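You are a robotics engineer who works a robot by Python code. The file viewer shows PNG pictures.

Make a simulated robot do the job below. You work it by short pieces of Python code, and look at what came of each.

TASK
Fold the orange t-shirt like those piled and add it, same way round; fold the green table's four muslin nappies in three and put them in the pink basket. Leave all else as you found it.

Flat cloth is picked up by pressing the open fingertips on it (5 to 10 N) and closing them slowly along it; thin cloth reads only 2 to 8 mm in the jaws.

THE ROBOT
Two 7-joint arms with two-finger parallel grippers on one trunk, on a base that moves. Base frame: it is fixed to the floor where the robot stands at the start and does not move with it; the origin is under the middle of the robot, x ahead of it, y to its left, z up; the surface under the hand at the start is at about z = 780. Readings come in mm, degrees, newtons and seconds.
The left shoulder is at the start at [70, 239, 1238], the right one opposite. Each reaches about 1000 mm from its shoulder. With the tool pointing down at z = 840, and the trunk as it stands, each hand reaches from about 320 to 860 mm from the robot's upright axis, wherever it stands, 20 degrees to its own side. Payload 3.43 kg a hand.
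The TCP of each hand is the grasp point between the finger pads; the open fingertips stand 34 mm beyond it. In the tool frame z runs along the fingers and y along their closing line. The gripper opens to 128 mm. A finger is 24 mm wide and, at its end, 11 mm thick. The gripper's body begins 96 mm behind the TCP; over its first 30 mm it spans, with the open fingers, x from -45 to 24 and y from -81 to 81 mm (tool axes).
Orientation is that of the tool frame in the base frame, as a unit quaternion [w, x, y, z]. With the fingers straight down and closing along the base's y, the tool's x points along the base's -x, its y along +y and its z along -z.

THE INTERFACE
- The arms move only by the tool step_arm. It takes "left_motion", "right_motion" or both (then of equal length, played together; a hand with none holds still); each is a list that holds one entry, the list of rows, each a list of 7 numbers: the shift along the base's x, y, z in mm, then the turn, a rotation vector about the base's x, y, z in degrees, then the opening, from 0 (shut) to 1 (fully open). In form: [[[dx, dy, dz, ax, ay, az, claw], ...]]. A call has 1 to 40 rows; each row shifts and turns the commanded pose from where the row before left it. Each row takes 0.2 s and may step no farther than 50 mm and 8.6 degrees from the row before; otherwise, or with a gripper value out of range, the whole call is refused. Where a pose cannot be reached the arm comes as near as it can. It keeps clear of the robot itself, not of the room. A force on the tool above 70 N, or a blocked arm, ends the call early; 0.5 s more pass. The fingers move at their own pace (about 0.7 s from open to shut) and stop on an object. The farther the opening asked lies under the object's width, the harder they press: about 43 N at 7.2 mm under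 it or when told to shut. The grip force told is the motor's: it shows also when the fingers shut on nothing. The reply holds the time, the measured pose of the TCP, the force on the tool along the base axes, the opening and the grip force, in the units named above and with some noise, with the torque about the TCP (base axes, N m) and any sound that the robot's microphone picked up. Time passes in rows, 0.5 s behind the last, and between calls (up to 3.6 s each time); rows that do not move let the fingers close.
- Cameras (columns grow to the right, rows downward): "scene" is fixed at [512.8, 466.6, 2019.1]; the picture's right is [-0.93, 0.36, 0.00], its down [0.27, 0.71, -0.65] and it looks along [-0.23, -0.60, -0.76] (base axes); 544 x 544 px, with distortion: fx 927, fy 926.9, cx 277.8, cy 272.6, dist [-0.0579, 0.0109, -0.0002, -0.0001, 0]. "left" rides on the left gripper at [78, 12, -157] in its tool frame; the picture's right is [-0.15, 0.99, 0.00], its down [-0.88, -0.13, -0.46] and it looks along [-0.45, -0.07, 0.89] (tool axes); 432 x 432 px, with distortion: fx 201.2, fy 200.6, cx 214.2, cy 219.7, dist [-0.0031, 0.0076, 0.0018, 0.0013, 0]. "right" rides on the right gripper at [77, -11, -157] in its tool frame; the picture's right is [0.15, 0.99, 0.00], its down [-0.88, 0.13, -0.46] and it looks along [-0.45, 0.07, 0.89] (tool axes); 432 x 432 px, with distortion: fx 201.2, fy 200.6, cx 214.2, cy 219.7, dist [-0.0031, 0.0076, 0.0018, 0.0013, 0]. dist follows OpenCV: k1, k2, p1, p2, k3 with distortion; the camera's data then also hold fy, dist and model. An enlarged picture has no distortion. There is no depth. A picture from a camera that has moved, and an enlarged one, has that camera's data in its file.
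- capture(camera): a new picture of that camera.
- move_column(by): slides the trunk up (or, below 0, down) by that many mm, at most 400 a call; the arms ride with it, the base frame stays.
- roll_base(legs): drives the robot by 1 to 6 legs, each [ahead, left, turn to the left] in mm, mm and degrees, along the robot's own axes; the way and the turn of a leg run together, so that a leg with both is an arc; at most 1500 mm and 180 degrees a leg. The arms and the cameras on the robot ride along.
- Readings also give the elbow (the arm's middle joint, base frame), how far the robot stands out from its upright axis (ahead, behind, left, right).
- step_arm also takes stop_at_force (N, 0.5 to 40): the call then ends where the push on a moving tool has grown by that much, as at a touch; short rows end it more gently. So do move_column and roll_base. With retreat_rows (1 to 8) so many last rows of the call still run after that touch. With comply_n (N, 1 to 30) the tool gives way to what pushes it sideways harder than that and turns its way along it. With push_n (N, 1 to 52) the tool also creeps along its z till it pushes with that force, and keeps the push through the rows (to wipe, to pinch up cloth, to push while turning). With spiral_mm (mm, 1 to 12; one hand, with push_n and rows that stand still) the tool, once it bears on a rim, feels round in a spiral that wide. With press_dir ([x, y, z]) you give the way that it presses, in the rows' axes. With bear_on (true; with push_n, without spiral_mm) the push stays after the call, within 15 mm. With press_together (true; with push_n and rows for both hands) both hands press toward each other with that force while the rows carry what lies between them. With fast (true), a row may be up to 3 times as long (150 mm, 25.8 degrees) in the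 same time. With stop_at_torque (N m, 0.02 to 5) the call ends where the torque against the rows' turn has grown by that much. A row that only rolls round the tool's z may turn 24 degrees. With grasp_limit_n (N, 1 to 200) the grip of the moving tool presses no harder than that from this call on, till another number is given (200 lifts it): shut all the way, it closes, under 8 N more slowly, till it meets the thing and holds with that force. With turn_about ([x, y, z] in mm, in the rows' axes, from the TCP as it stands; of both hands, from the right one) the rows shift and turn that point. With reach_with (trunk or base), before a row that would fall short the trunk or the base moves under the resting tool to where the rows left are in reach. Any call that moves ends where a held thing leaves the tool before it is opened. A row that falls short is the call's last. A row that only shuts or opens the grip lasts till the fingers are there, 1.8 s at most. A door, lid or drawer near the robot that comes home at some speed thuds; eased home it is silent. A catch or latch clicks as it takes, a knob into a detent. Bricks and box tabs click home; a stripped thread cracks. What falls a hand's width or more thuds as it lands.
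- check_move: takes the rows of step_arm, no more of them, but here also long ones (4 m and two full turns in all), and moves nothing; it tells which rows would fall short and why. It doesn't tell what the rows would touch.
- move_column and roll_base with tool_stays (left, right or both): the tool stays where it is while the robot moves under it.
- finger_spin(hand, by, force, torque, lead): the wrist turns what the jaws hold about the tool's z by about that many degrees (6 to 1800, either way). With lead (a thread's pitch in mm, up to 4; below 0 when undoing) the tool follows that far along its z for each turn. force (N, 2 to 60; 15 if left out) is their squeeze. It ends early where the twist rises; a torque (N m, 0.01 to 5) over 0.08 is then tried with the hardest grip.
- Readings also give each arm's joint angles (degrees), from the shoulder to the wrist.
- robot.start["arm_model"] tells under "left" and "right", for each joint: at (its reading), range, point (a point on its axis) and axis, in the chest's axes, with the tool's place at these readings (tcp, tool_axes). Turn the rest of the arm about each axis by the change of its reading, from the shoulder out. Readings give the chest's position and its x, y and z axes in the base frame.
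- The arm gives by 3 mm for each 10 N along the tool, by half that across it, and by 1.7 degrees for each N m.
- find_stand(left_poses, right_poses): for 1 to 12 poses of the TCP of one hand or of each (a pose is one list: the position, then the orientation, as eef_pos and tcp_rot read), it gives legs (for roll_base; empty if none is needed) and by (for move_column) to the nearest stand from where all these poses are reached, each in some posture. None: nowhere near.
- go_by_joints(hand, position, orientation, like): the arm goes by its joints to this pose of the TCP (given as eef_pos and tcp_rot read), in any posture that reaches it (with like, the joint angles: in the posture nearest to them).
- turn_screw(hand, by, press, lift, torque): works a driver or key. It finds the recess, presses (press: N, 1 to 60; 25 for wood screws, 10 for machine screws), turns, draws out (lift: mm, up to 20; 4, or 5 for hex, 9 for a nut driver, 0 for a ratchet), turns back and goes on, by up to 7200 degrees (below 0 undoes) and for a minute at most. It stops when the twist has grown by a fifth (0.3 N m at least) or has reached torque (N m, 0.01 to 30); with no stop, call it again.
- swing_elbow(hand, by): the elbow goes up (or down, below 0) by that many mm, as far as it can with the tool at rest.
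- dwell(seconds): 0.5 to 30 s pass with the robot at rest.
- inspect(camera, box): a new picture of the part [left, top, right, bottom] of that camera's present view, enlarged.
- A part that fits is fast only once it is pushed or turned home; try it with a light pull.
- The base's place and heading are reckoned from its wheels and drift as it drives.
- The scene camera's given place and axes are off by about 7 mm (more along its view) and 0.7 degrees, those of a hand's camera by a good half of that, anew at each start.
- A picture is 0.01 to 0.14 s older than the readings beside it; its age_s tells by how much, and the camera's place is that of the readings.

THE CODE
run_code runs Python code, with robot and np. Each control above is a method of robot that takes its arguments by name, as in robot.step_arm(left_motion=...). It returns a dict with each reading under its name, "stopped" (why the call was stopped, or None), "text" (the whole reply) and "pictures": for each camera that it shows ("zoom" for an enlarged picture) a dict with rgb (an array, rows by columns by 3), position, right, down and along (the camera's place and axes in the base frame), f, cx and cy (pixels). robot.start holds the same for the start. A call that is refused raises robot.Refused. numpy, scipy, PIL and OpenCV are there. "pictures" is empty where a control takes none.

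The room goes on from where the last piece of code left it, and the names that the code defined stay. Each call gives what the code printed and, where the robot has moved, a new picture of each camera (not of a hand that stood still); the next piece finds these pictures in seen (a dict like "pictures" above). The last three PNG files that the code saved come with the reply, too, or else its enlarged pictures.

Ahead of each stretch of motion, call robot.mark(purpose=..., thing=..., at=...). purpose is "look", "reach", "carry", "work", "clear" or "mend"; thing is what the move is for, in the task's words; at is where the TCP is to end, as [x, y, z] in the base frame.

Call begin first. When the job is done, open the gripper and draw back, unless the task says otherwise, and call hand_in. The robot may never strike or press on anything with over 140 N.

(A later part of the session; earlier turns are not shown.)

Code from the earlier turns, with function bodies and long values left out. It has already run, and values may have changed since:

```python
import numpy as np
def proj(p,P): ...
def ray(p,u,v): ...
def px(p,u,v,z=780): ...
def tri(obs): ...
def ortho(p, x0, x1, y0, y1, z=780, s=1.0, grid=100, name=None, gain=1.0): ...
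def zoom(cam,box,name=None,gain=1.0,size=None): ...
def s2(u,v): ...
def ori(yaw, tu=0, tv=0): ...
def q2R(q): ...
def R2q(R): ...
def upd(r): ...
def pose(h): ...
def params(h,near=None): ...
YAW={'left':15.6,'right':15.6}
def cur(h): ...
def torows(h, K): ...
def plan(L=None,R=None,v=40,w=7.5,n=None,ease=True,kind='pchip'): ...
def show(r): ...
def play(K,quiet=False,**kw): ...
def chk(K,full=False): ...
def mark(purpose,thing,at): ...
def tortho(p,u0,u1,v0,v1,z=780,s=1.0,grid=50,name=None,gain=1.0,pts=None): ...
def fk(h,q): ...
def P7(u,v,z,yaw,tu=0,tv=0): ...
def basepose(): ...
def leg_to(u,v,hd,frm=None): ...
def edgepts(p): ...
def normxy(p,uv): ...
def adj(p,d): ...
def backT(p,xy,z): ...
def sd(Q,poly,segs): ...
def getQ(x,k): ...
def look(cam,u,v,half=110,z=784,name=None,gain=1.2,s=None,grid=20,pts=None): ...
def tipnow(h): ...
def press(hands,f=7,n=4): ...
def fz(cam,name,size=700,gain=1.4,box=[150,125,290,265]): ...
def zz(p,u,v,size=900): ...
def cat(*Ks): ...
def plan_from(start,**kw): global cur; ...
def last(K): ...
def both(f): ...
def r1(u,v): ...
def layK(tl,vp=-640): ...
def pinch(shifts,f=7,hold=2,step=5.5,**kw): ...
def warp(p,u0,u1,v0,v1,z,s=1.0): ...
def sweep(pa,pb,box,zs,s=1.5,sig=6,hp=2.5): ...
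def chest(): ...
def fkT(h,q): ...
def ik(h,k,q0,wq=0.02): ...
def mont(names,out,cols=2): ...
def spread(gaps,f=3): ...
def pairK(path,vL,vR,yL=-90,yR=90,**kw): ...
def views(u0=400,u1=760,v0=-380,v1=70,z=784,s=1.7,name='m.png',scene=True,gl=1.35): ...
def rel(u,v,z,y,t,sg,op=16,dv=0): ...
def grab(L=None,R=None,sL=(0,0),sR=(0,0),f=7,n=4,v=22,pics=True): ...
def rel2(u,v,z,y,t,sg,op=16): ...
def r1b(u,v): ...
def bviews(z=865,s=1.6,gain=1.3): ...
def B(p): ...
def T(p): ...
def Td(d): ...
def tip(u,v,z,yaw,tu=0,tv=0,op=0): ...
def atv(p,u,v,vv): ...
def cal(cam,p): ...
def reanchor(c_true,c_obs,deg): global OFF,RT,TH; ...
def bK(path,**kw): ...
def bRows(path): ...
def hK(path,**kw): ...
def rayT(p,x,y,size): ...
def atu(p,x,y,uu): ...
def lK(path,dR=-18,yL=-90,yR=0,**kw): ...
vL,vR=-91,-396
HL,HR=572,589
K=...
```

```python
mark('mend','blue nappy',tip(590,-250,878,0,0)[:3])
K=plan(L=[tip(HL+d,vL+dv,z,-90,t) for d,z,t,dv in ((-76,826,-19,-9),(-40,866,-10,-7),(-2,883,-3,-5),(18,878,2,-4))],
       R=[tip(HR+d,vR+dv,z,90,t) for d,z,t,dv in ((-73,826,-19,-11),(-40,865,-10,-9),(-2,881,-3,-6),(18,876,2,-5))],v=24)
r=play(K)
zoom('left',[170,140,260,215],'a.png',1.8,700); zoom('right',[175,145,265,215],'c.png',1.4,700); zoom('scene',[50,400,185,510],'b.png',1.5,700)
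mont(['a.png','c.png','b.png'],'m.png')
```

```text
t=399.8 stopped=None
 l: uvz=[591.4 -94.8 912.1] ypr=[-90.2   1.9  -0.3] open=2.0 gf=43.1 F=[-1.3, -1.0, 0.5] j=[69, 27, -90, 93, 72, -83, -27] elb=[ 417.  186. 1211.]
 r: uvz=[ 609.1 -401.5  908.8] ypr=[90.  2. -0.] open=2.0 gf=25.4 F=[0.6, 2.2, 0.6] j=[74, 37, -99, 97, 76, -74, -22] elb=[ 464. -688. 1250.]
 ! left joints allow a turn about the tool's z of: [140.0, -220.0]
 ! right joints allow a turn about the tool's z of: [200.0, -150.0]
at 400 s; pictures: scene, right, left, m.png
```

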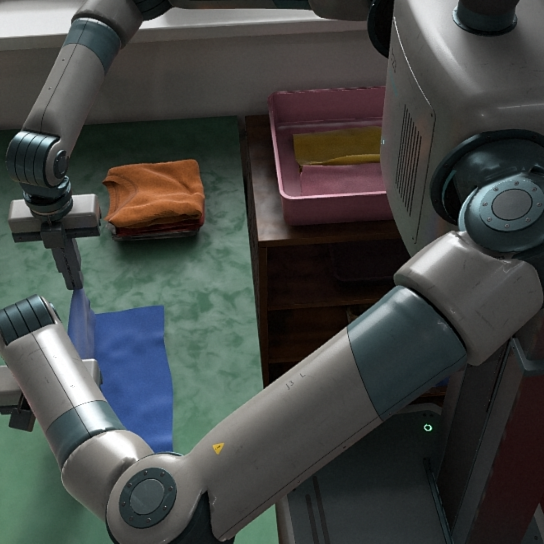

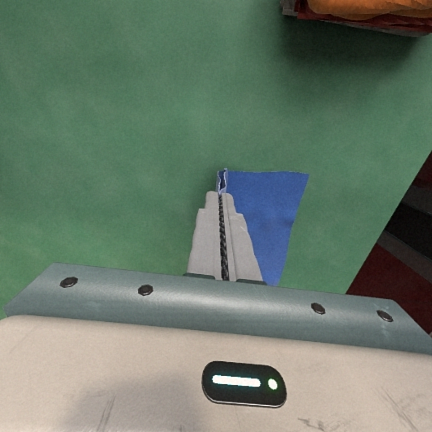

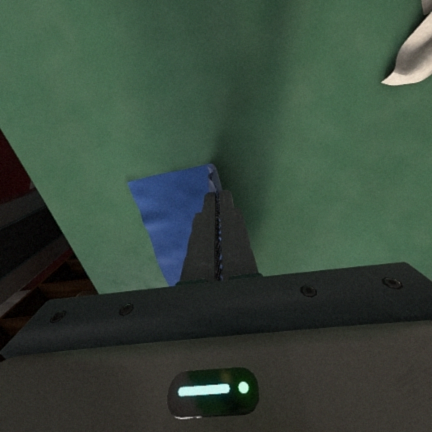

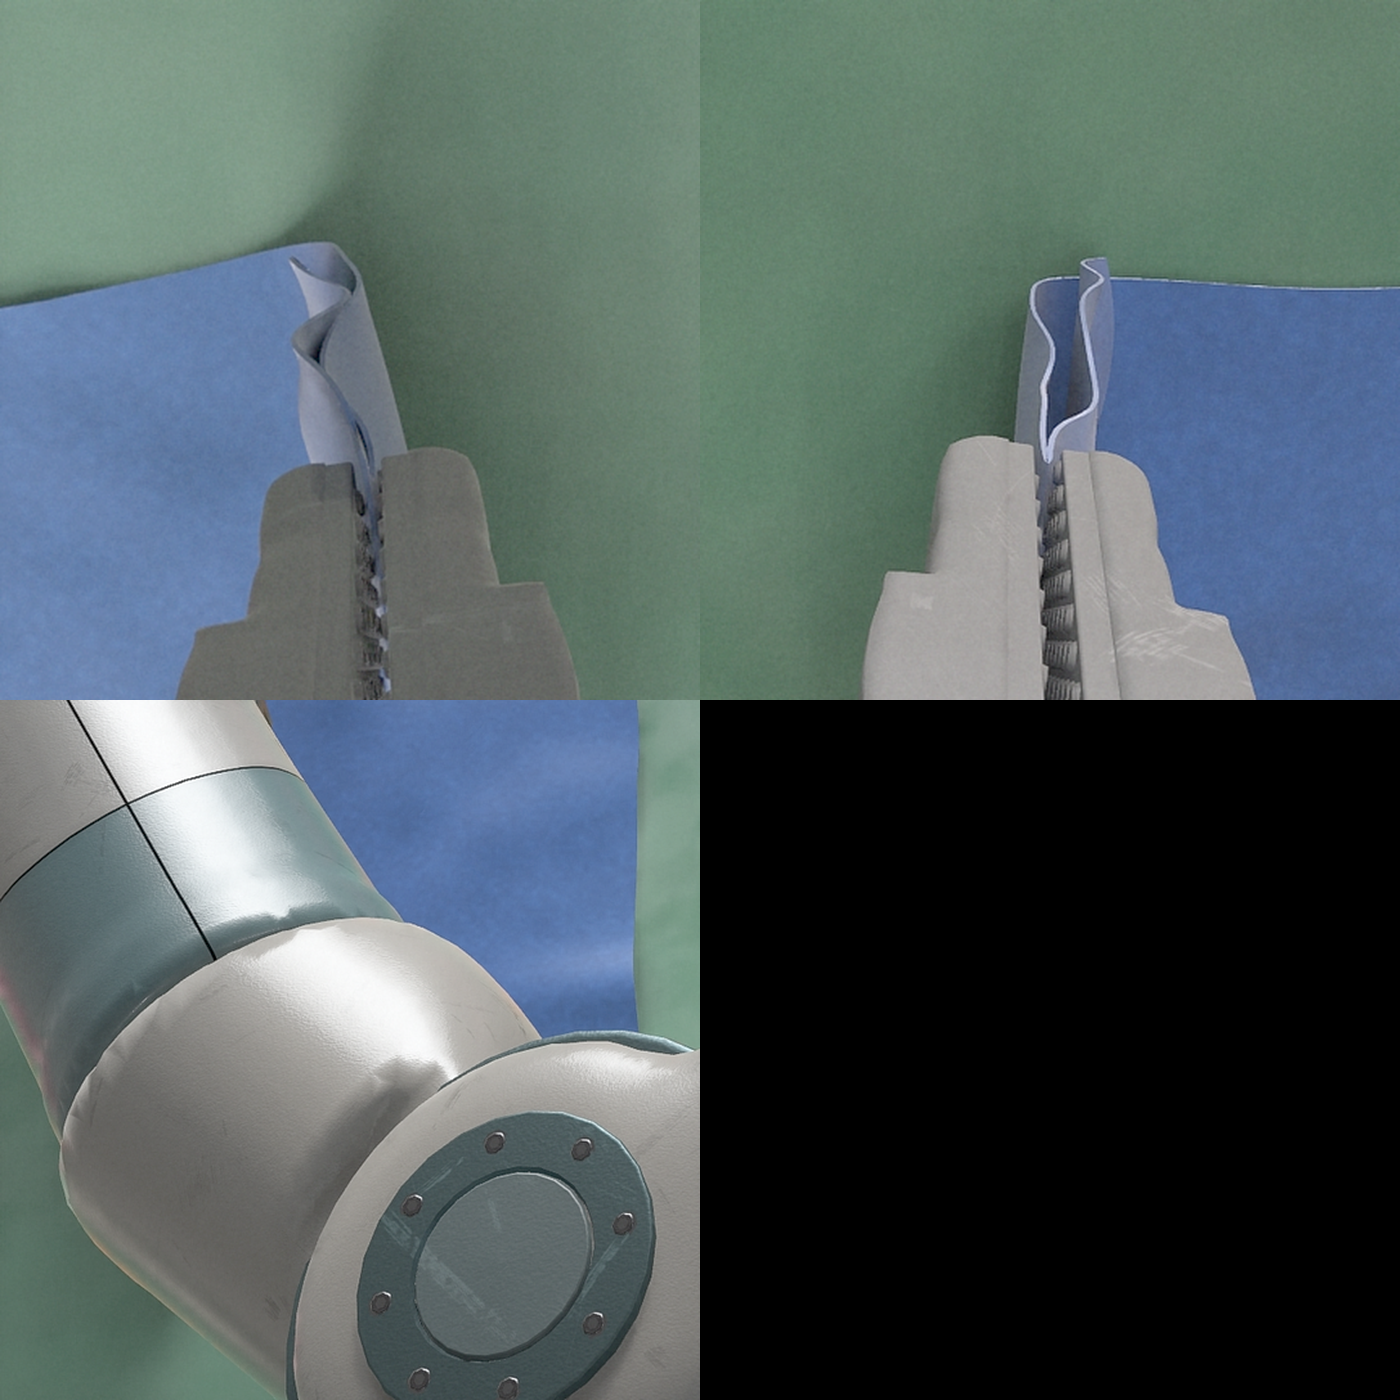

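```python
K=plan(L=[tip(u,vL+dv,z,-90,t) for u,z,t,dv in ((586,866,0,-4),(570,858,-5,-5),(548,846,-11,-6),(524,830,-17,-8),(498,811,-22,-10),(477,794,-25,-11))],
       R=[tip(u,vR+dv,z,90,t) for u,z,t,dv in ((601,872,0,-5),(586,865,-5,-6),(565,852,-11,-8),(542,834,-17,-10),(517,813,-22,-12),(497,794,-25,-13))],v=16)
r=play(K)
zoom('left',[185,135,295,215],'a.png',1.7,700); zoom('right',[145,150,250,220],'c.png',1.3,700)
look('scene',520,-250,200,785,'e.png',1.2,s=1.75,grid=50); zoom('scene',[90,440,185,510],'b.png',1.5,700)
mont(['a.png','c.png','e.png','b.png'],'m.png')
```

```text
t=402.6 stopped=None
 l: uvz=[ 462.5 -102.4  824.4] ypr=[-90.1 -25.    0. ] open=2.0 gf=43.1 F=[1.3, -2.2, 2.1] j=[52, 34, -101, 121, 20, -81, 3] elb=[ 333.  226. 1117.]
 r: uvz=[ 482.1 -408.6  825.9] ypr=[ 90.2 -25.1   0. ] open=2.0 gf=25.9 F=[2.0, -0.7, 1.6] j=[56, 42, -108, 124, 19, -78, 14] elb=[ 398. -725. 1158.]
 ! left joints allow a turn about the tool's z of: [220.0, -260.0]
 ! right joints allow a turn about the tool's z of: [260.0, -220.0]
at 403 s; pictures: scene, right, left, m.png
```

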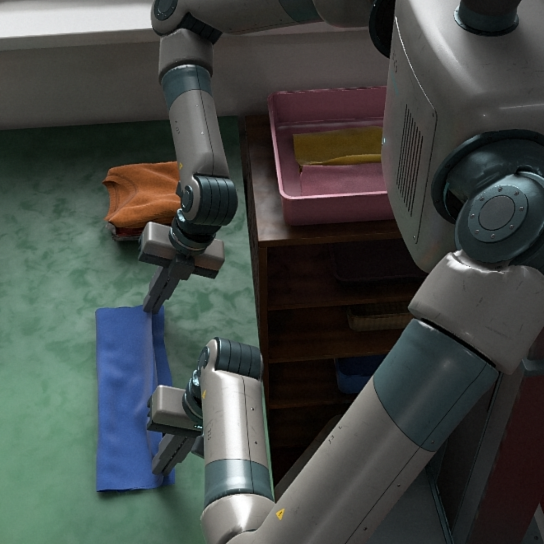

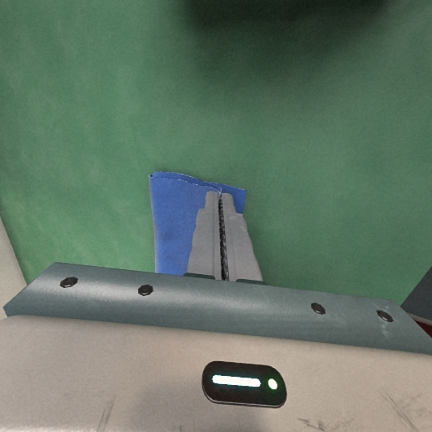

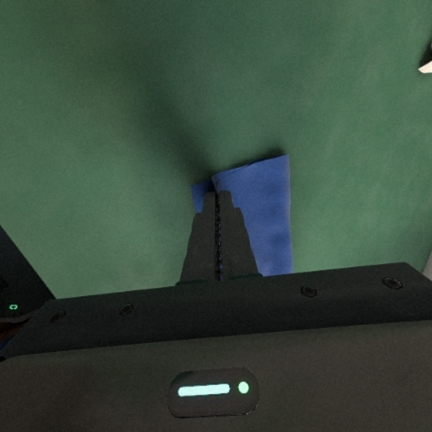

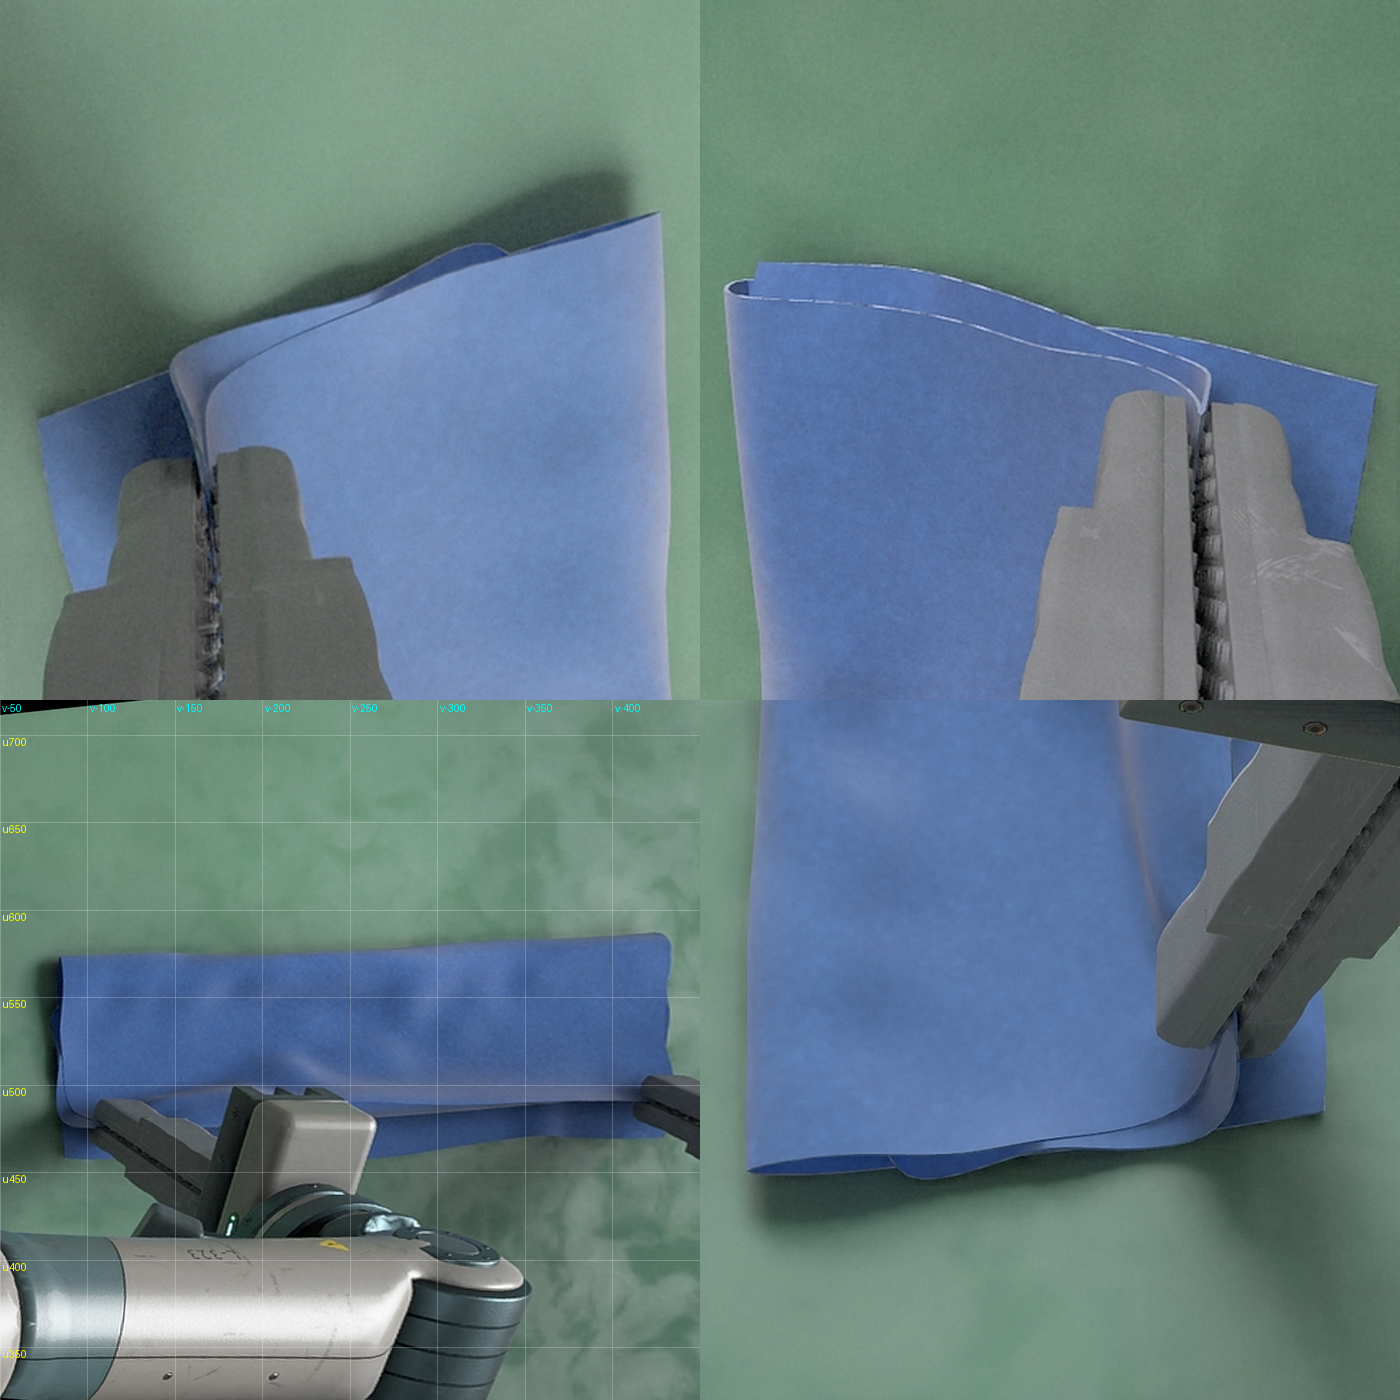

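```python
mark('clear','blue nappy',tip(460,-255,820,0,-18)[:3])
K0={'left':np.array(rel2(476,-102,792,-90,-25,-1,16)),'right':np.array(rel2(496,-409,792,90,-25,-1,16))}
K1=plan_from(last(K0),L=[tip(451,-101,835,-90,-13,0,22),tip(508,-98,845,-90,-5,0,32),tip(562,-95,826,-90,0,0,39)],R=[tip(471,-408,835,90,-13,0,22),tip(525,-404,845,90,-5,0,32),tip(576,-400,826,90,0,0,39)],v=28)
chk(cat(K0,K1))
play(K0,quiet=True)
mark('reach','blue nappy',tip(569,-247,782,0,0)[:3])
r=play(K1)
look('left',520,-135,100,785,'c.png',1.5,s=3.5,grid=10); look('right',535,-365,100,785,'d.png',1.2,s=3.5,grid=10)
look('scene',520,-250,200,785,'e.png',1.2,s=1.75,grid=50); zoom('scene',[80,440,185,510],'b.png',1.5,700)
mont(['c.png','d.png','e.png','b.png'],'m.png')
```

```text
check 11 rows: every row is in reach
t=405.8 stopped=None
 l: uvz=[562.  -95.2 860.2] ypr=[-90.    0.   -0.2] open=39.4 gf=0.0 F=[-0.3, -0.6, 0.9] j=[64, 28, -92, 96, 65, -79, -24] elb=[ 399.  192. 1178.]
 r: uvz=[ 575.7 -400.5  859.2] ypr=[90.3  0.  -0.2] open=38.1 gf=0.0 F=[0.2, 0.0, 0.5] j=[69, 37, -101, 101, 68, -71, -17] elb=[ 452. -692. 1220.]
 ! left joints allow a turn about the tool's z of: [150.0, -230.0]
 ! right joints allow a turn about the tool's z of: [200.0, -160.0]
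at 406 s; pictures: scene, right, left, m.png
```

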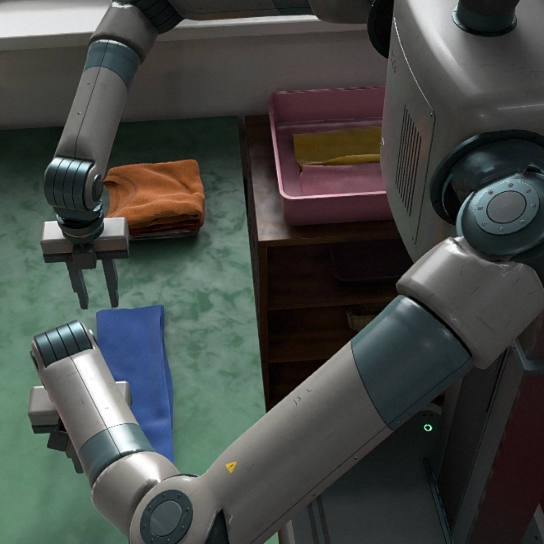

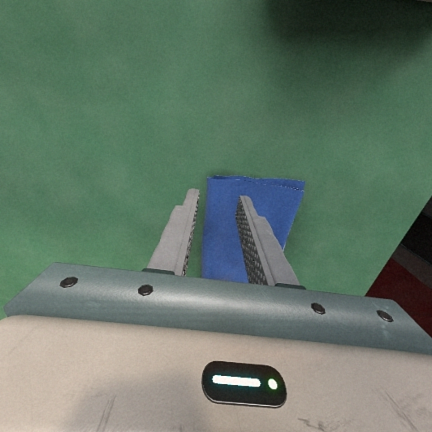

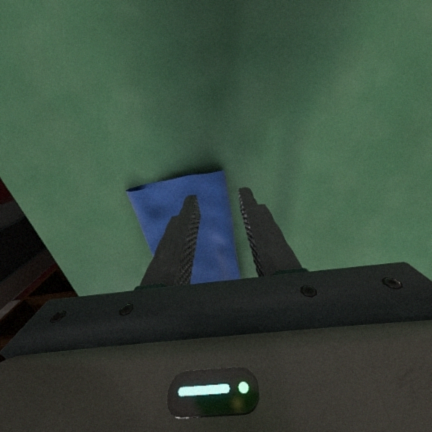

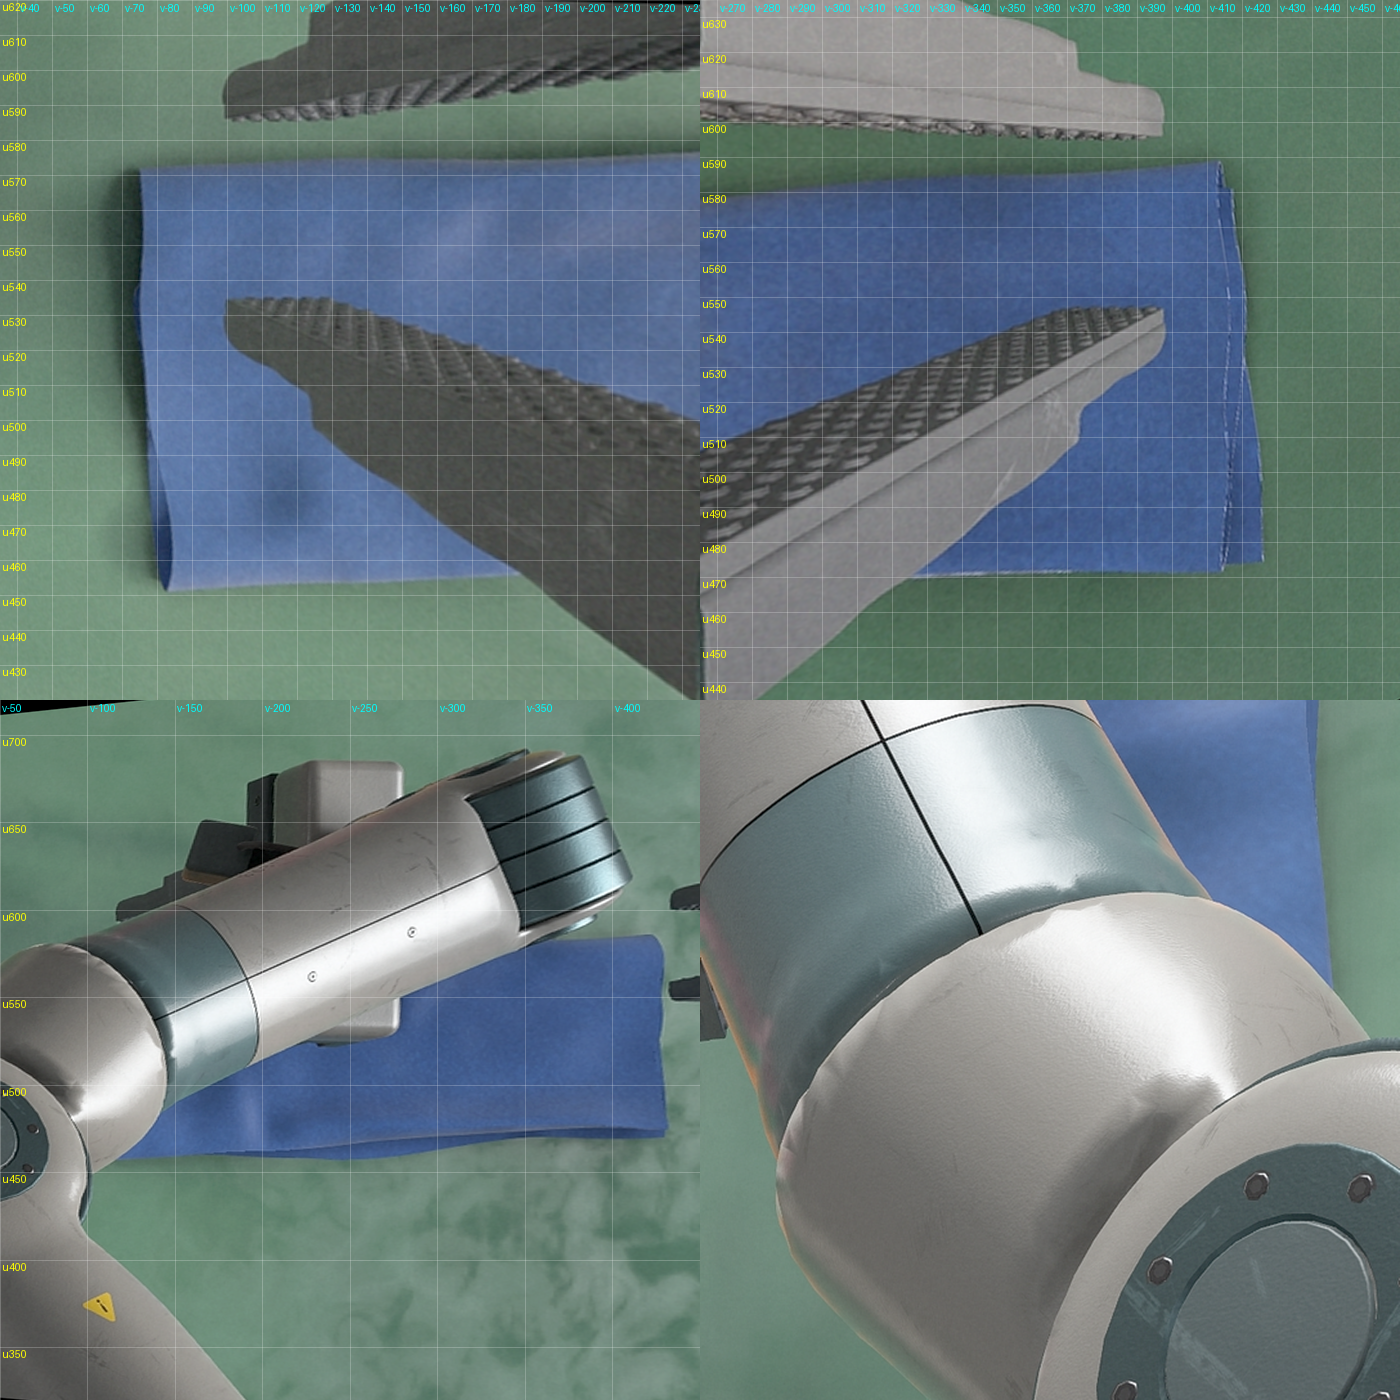

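```python
r=grab(L=[tip(558,-97,804,-90,0,0,42),tip(558,-97,786,-90,0,0,42)],R=[tip(573,-400,804,90,0,0,39),tip(573,-400,786,90,0,0,39)],sL=(-18,0),sR=(-17,0),f=5)
```

```text
[(array([557.2, -97.1, 782.5]), [-0.4, 0.2, 2.4]), (array([ 572.9, -400.2,  782.4]), [0.9, 0.0, 1.9])]
t=410.2 stopped=None
 l: uvz=[541.4 -97.8 817.5] ypr=[-90.   -0.4  -0.1] open=8.5 gf=5.7 F=[3.5, -2.1, 5.2] j=[60, 28, -94, 96, 60, -75, -22] elb=[ 387.  189. 1156.]
 r: uvz=[ 558.3 -399.6  816.3] ypr=[89.8 -0.4  0.3] open=2.0 gf=42.8 F=[3.6, -1.1, 7.1] j=[66, 36, -103, 99, 64, -68, -14] elb=[ 446. -686. 1197.]
 ! left joints allow a turn about the tool's z of: [160.0, -250.0]
 ! right joints allow a turn about the tool's z of: [260.0, -170.0]
[array([541.7, -97.7, 783.5]), array([ 558.5, -399.7,  782.3])]
at 410 s; pictures: scene, right, left, m.png
```

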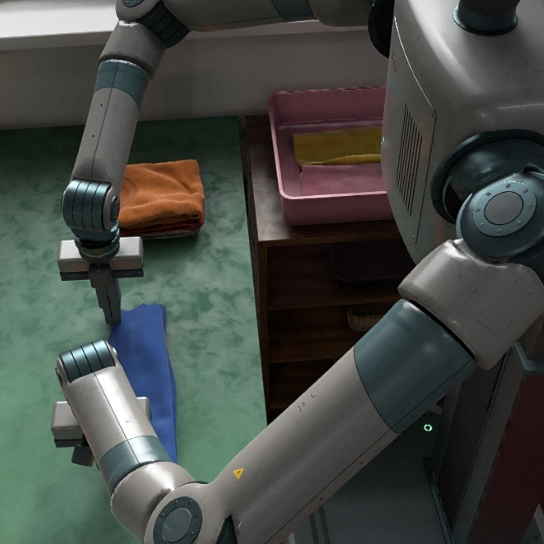

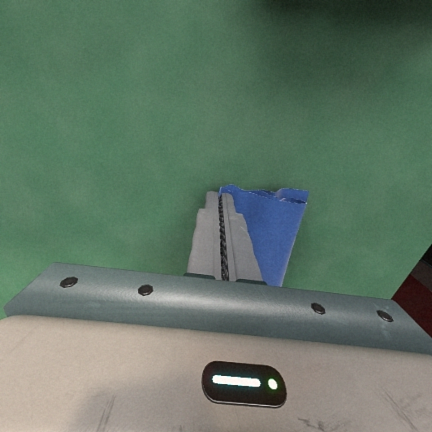

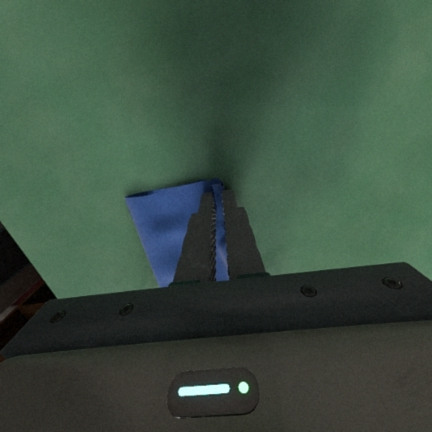

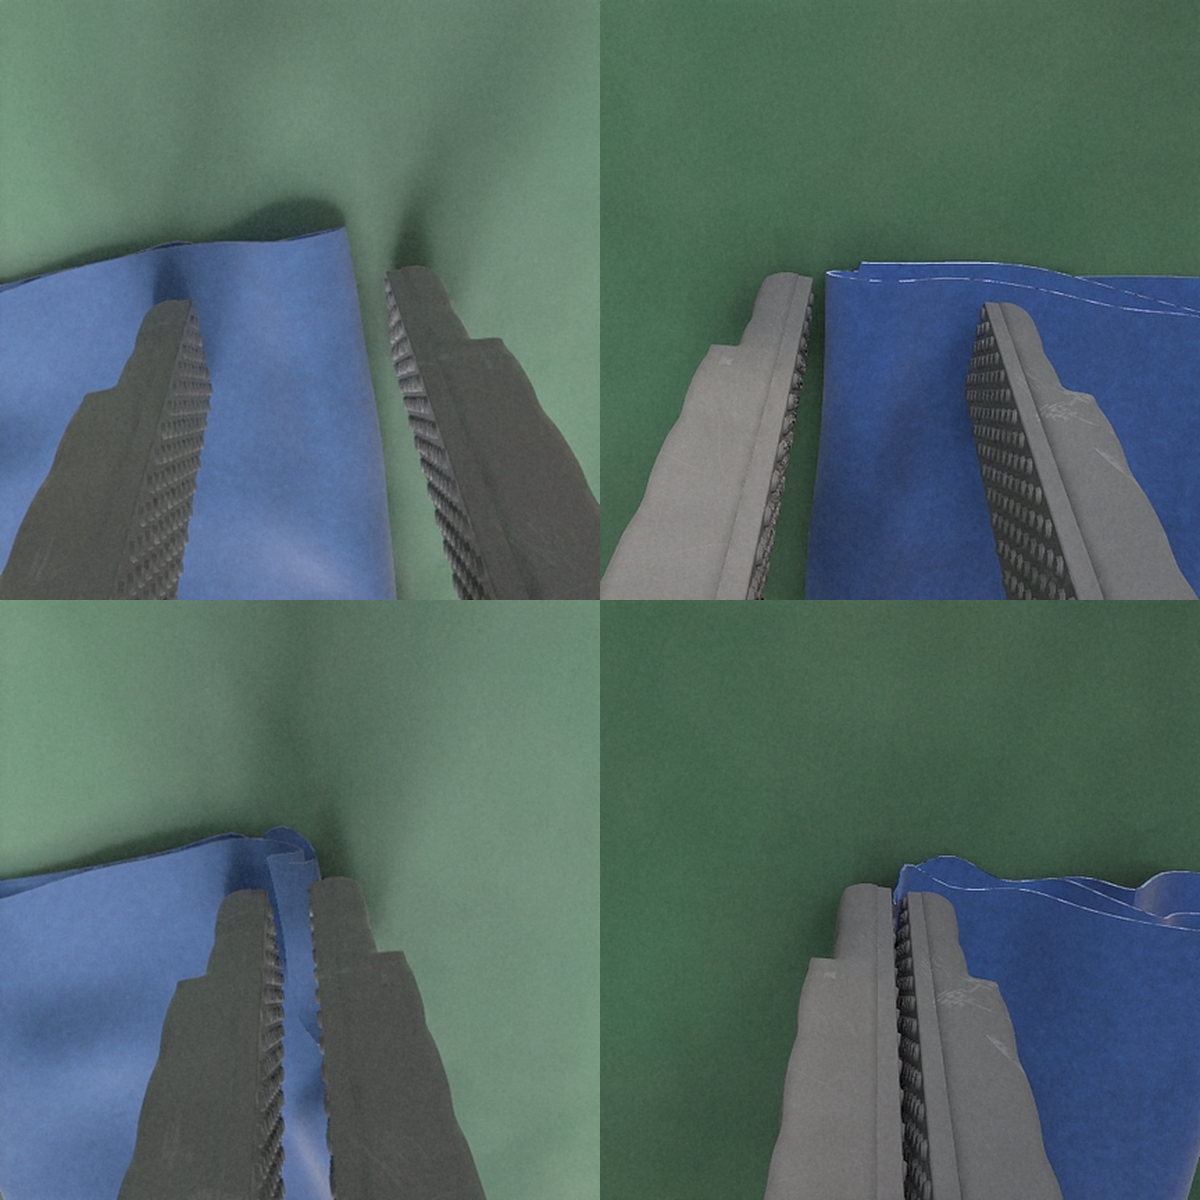

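```python
k=cur('left').copy(); k[6]=0
r=play({'left':np.array([k]*3)}); fz('left','a.png',700,1.6); zoom('right',[190,150,320,240],'b.png',1.4,700); mont(['a.png','b.png'],'m.png')
```

```text
t=410.9 stopped=None
 l: uvz=[541.4 -97.7 817.5] ypr=[-90.   -0.4  -0.1] open=8.5 gf=6.1 F=[3.8, -2.1, 5.0] j=[60, 28, -94, 95, 60, -75, -22] elb=[ 387.  189. 1156.]
 r: uvz=[ 558.3 -399.5  816.3] ypr=[89.8 -0.4  0.4] open=2.0 gf=42.9 F=[3.5, -1.1, 7.5] j=[66, 36, -103, 99, 64, -68, -14] elb=[ 446. -686. 1197.]
 ! left joints allow a turn about the tool's z of: [160.0, -250.0]
at 411 s; pictures: scene, m.png
```

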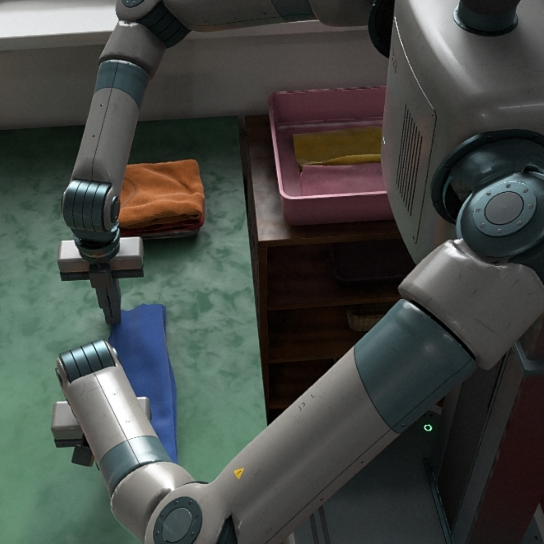

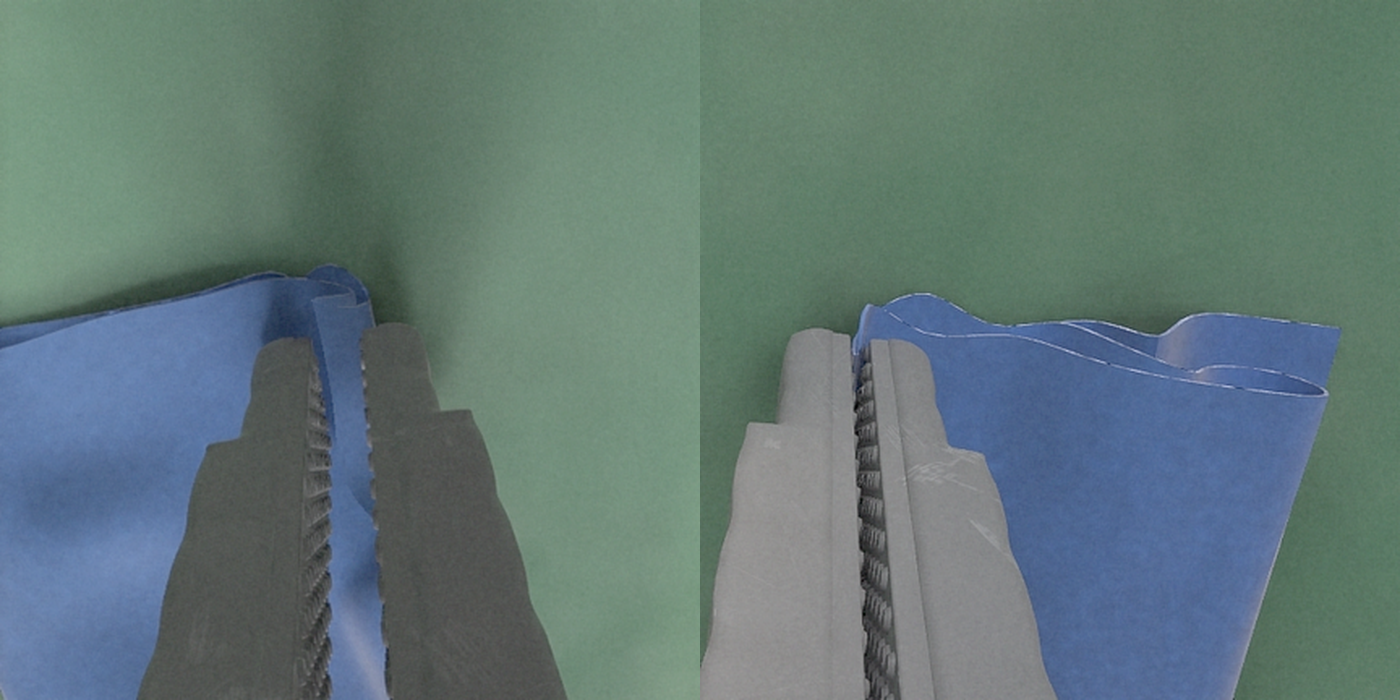

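```python
K={'left':np.array([tip(541,-97.7,784,-90,0,0,13),tip(540,-97.7,784,-90,0,0,13),tip(539,-97.7,784,-90,0,0,0),tip(539,-97.7,784,-90,0,0,0),tip(539,-97.7,784,-90,0,0,0)])}
r=play(K); zoom('left',[170,150,260,240],'a.png',1.7,700)
```

```text
t=412.1 stopped=None
 l: uvz=[539.  -96.4 819.2] ypr=[-89.6  -0.2   0.1] open=3.4 gf=10.1 F=[4.9, -0.7, 9.0] j=[60, 28, -94, 96, 61, -75, -22] elb=[ 386.  192. 1156.]
 r: uvz=[ 558.3 -399.5  816.3] ypr=[89.8 -0.4  0.4] open=2.0 gf=42.8 F=[3.4, -1.5, 6.5] j=[66, 36, -103, 99, 64, -68, -14] elb=[ 447. -686. 1197.]
 ! left joints allow a turn about the tool's z of: [160.0, -250.0]
at 412 s; pictures: scene, left, a.png
```

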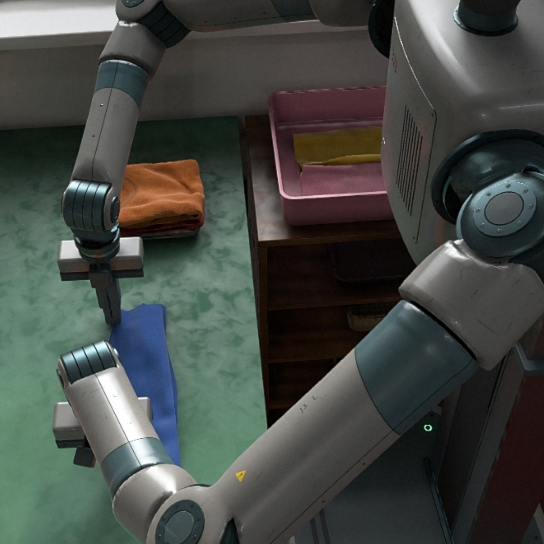

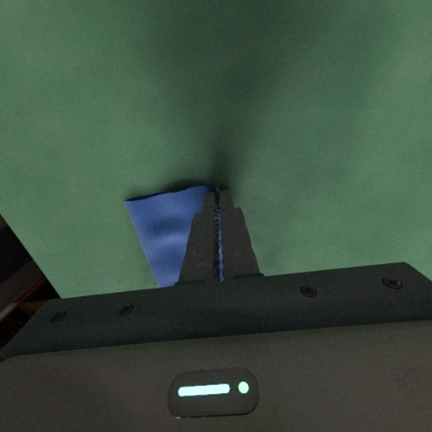

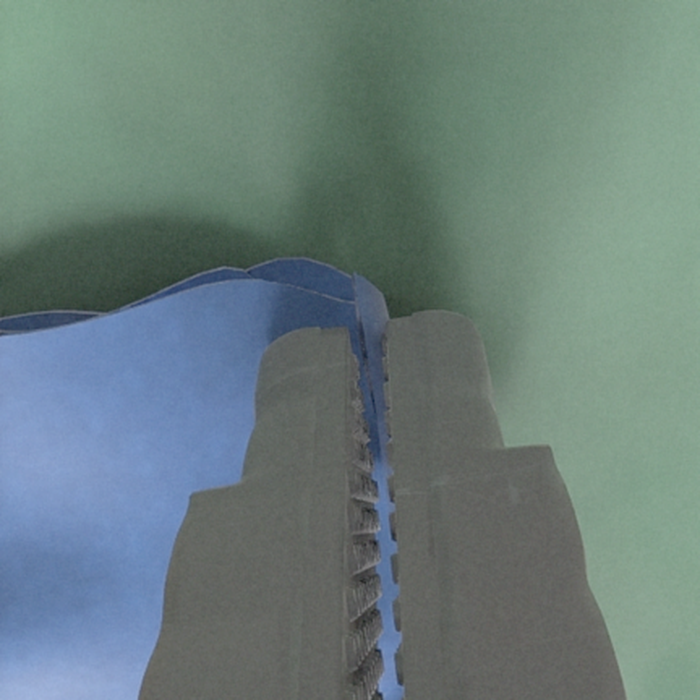

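```python
mark('carry','blue nappy',tip(480,-217,1000,0,0)[:3])
K=plan(L=[tip(531,-97,808,-90),tip(500,-95,858,-89),tip(478,-82,925,-87),tip(468,-66,1000,-85.5)],R=[tip(549,-399.5,808,90),tip(518,-398,858,91),tip(499,-385,925,93),tip(491.5,-369,1000,94.5)],v=30)
chk(K); r=play(K)
zoom('left',[150,130,290,250],'a.png',1.7,700); zoom('right',[150,130,290,250],'b.png',1.3,700); zoom('scene',[60,200,280,470],'c.png',1.3,700)
mont(['a.png','b.png','c.png'],'m.png')
```

```text
check 10 rows: every row is in reach
t=414.4 stopped=None
 l: uvz=[ 465.4  -65.7 1030.6] ypr=[-86.    0.5   0.1] open=2.0 gf=4.7 F=[-0.1, 0.6, -0.2] j=[74, 39, -85, 126, 77, -93, -4] elb=[ 382.  262. 1260.]
 r: uvz=[ 488.8 -369.4 1031.3] ypr=[94.7  0.2 -0.4] open=2.0 gf=42.9 F=[0.4, 0.0, -0.2] j=[82, 40, -95, 126, 79, -85, -3] elb=[ 465. -708. 1303.]
 ! left joints allow a turn about the tool's z of: [170.0, -180.0]
 ! right joints allow a turn about the tool's z of: [180.0, -170.0]
at 415 s; pictures: scene, right, left, m.png
```

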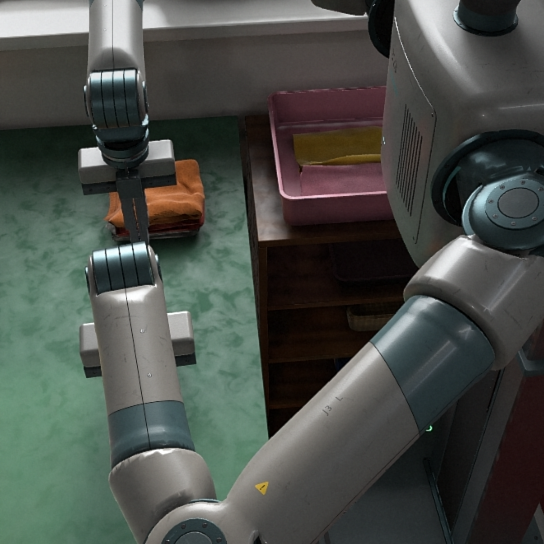

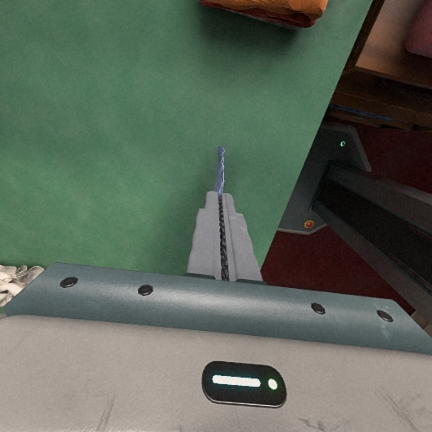

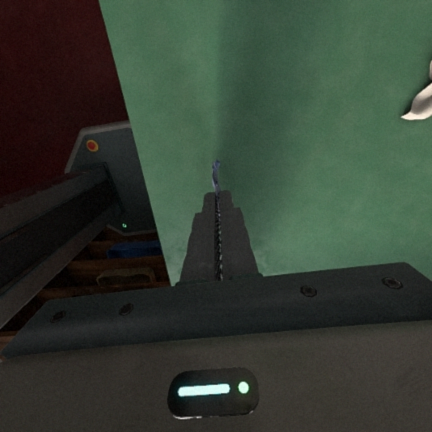

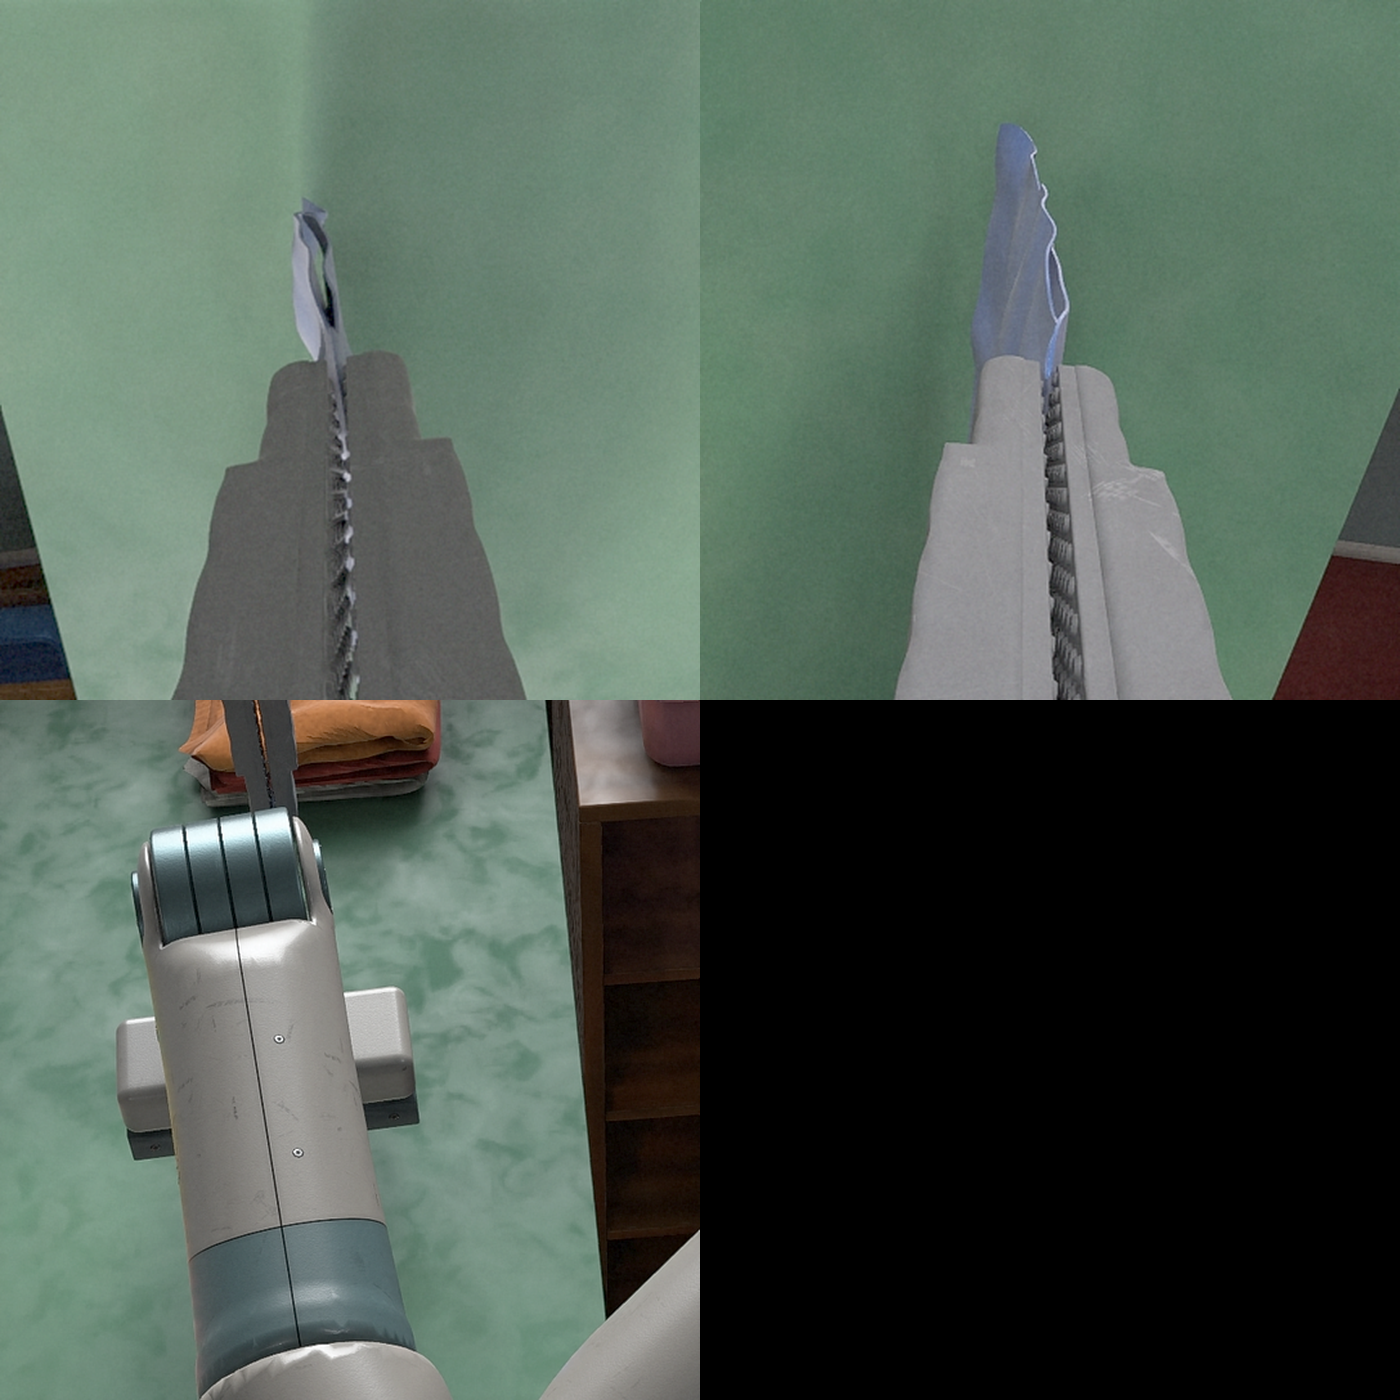

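```python
zl=cal('left',zoom('left',[188,145,248,205],'a.png',1.8,700)); zr=cal('right',zoom('right',[190,138,255,203],'b.png',1.4,700)); mont(['a.png','b.png'],'m.png')
print(T(zl['position']),T(zr['position']),tipnow('left'),tipnow('right'))
pr=cal('right',seen['right']); pl=cal('left',seen['left'])
for vv in (-375,-385,-395): print(atv(pr,221,146,vv).round(),atv(pr,220,169,vv).round())
for vv in (-40,-46,-52): print(atv(pl,215,160,vv).round())
```

```text
[ 470.74251631   11.01887371 1185.7269527 ] [ 508.89616377 -446.32876763 1187.03413996] [465.08133152 -65.78130384 996.60122285] [ 488.66157569 -369.1752098   997.30136029]
[ 475. -375.  612.] [ 484. -375.  878.]
[ 479. -385.  692.] [ 487. -385.  921.]
[ 484. -395.  773.] [ 491. -395.  964.]
[462. -40. 916.]
[462. -46. 885.]
[461. -52. 853.]
at 416 s; pictures: m.png
```

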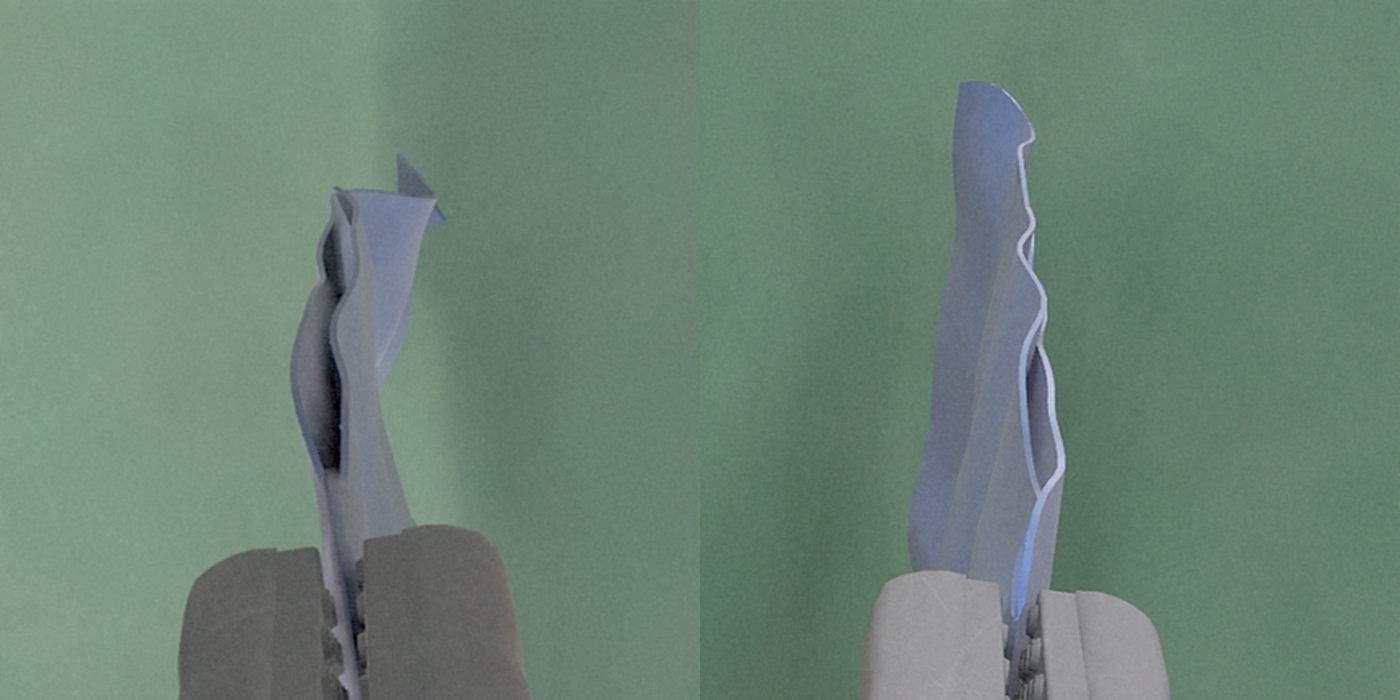

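```python
mark('carry','blue nappy',tip(0,-660,1112,-90,0)[:3])
K=plan(L=[tip(478,-65,1112,-85.5)],R=[tip(501.5,-368,1112,94.5)],v=36); chk(K); r=play(K,quiet=True)
l1=leg_to(-12,-190,-12); l2=leg_to(-22,-186,-90,frm=(-12,-190,-12)); print(l1,l2)
b0=basepose()
r=upd(robot.roll_base(legs=[l1,l2])); d=basepose()[2]-b0[2]
for h in YAW: YAW[h]+=d
show(r); print(basepose())
bviews(865)
```

```text
check 4 rows: every row is in reach
[-27.099017347650115, 62.640510595828545, -16.5] [-10.169055406366072, -5.682964675859304, -78.0]
t=422.6 stopped=None
 l: uvz=[  98.  -674.6 1146. ] ypr=[-183.2    0.1    0. ] open=2.0 gf=4.4 F=[0.2, -0.6, 0.4] j=[85, 38, -78, 126, 92, -100, -2] elb=[ 430. -641. 1326.]
 r: uvz=[-205.3 -654.4 1146.3] ypr=[-3.7  0.2  0. ] open=2.0 gf=43.0 F=[-0.3, -1.0, -0.2] j=[94, 40, -89, 126, 94, -91, -4] elb=[-535. -573. 1375.]
[ -18.63223592 -185.75812382  -94.        ]
at 423 s; pictures: scene, right, left, m.png
```

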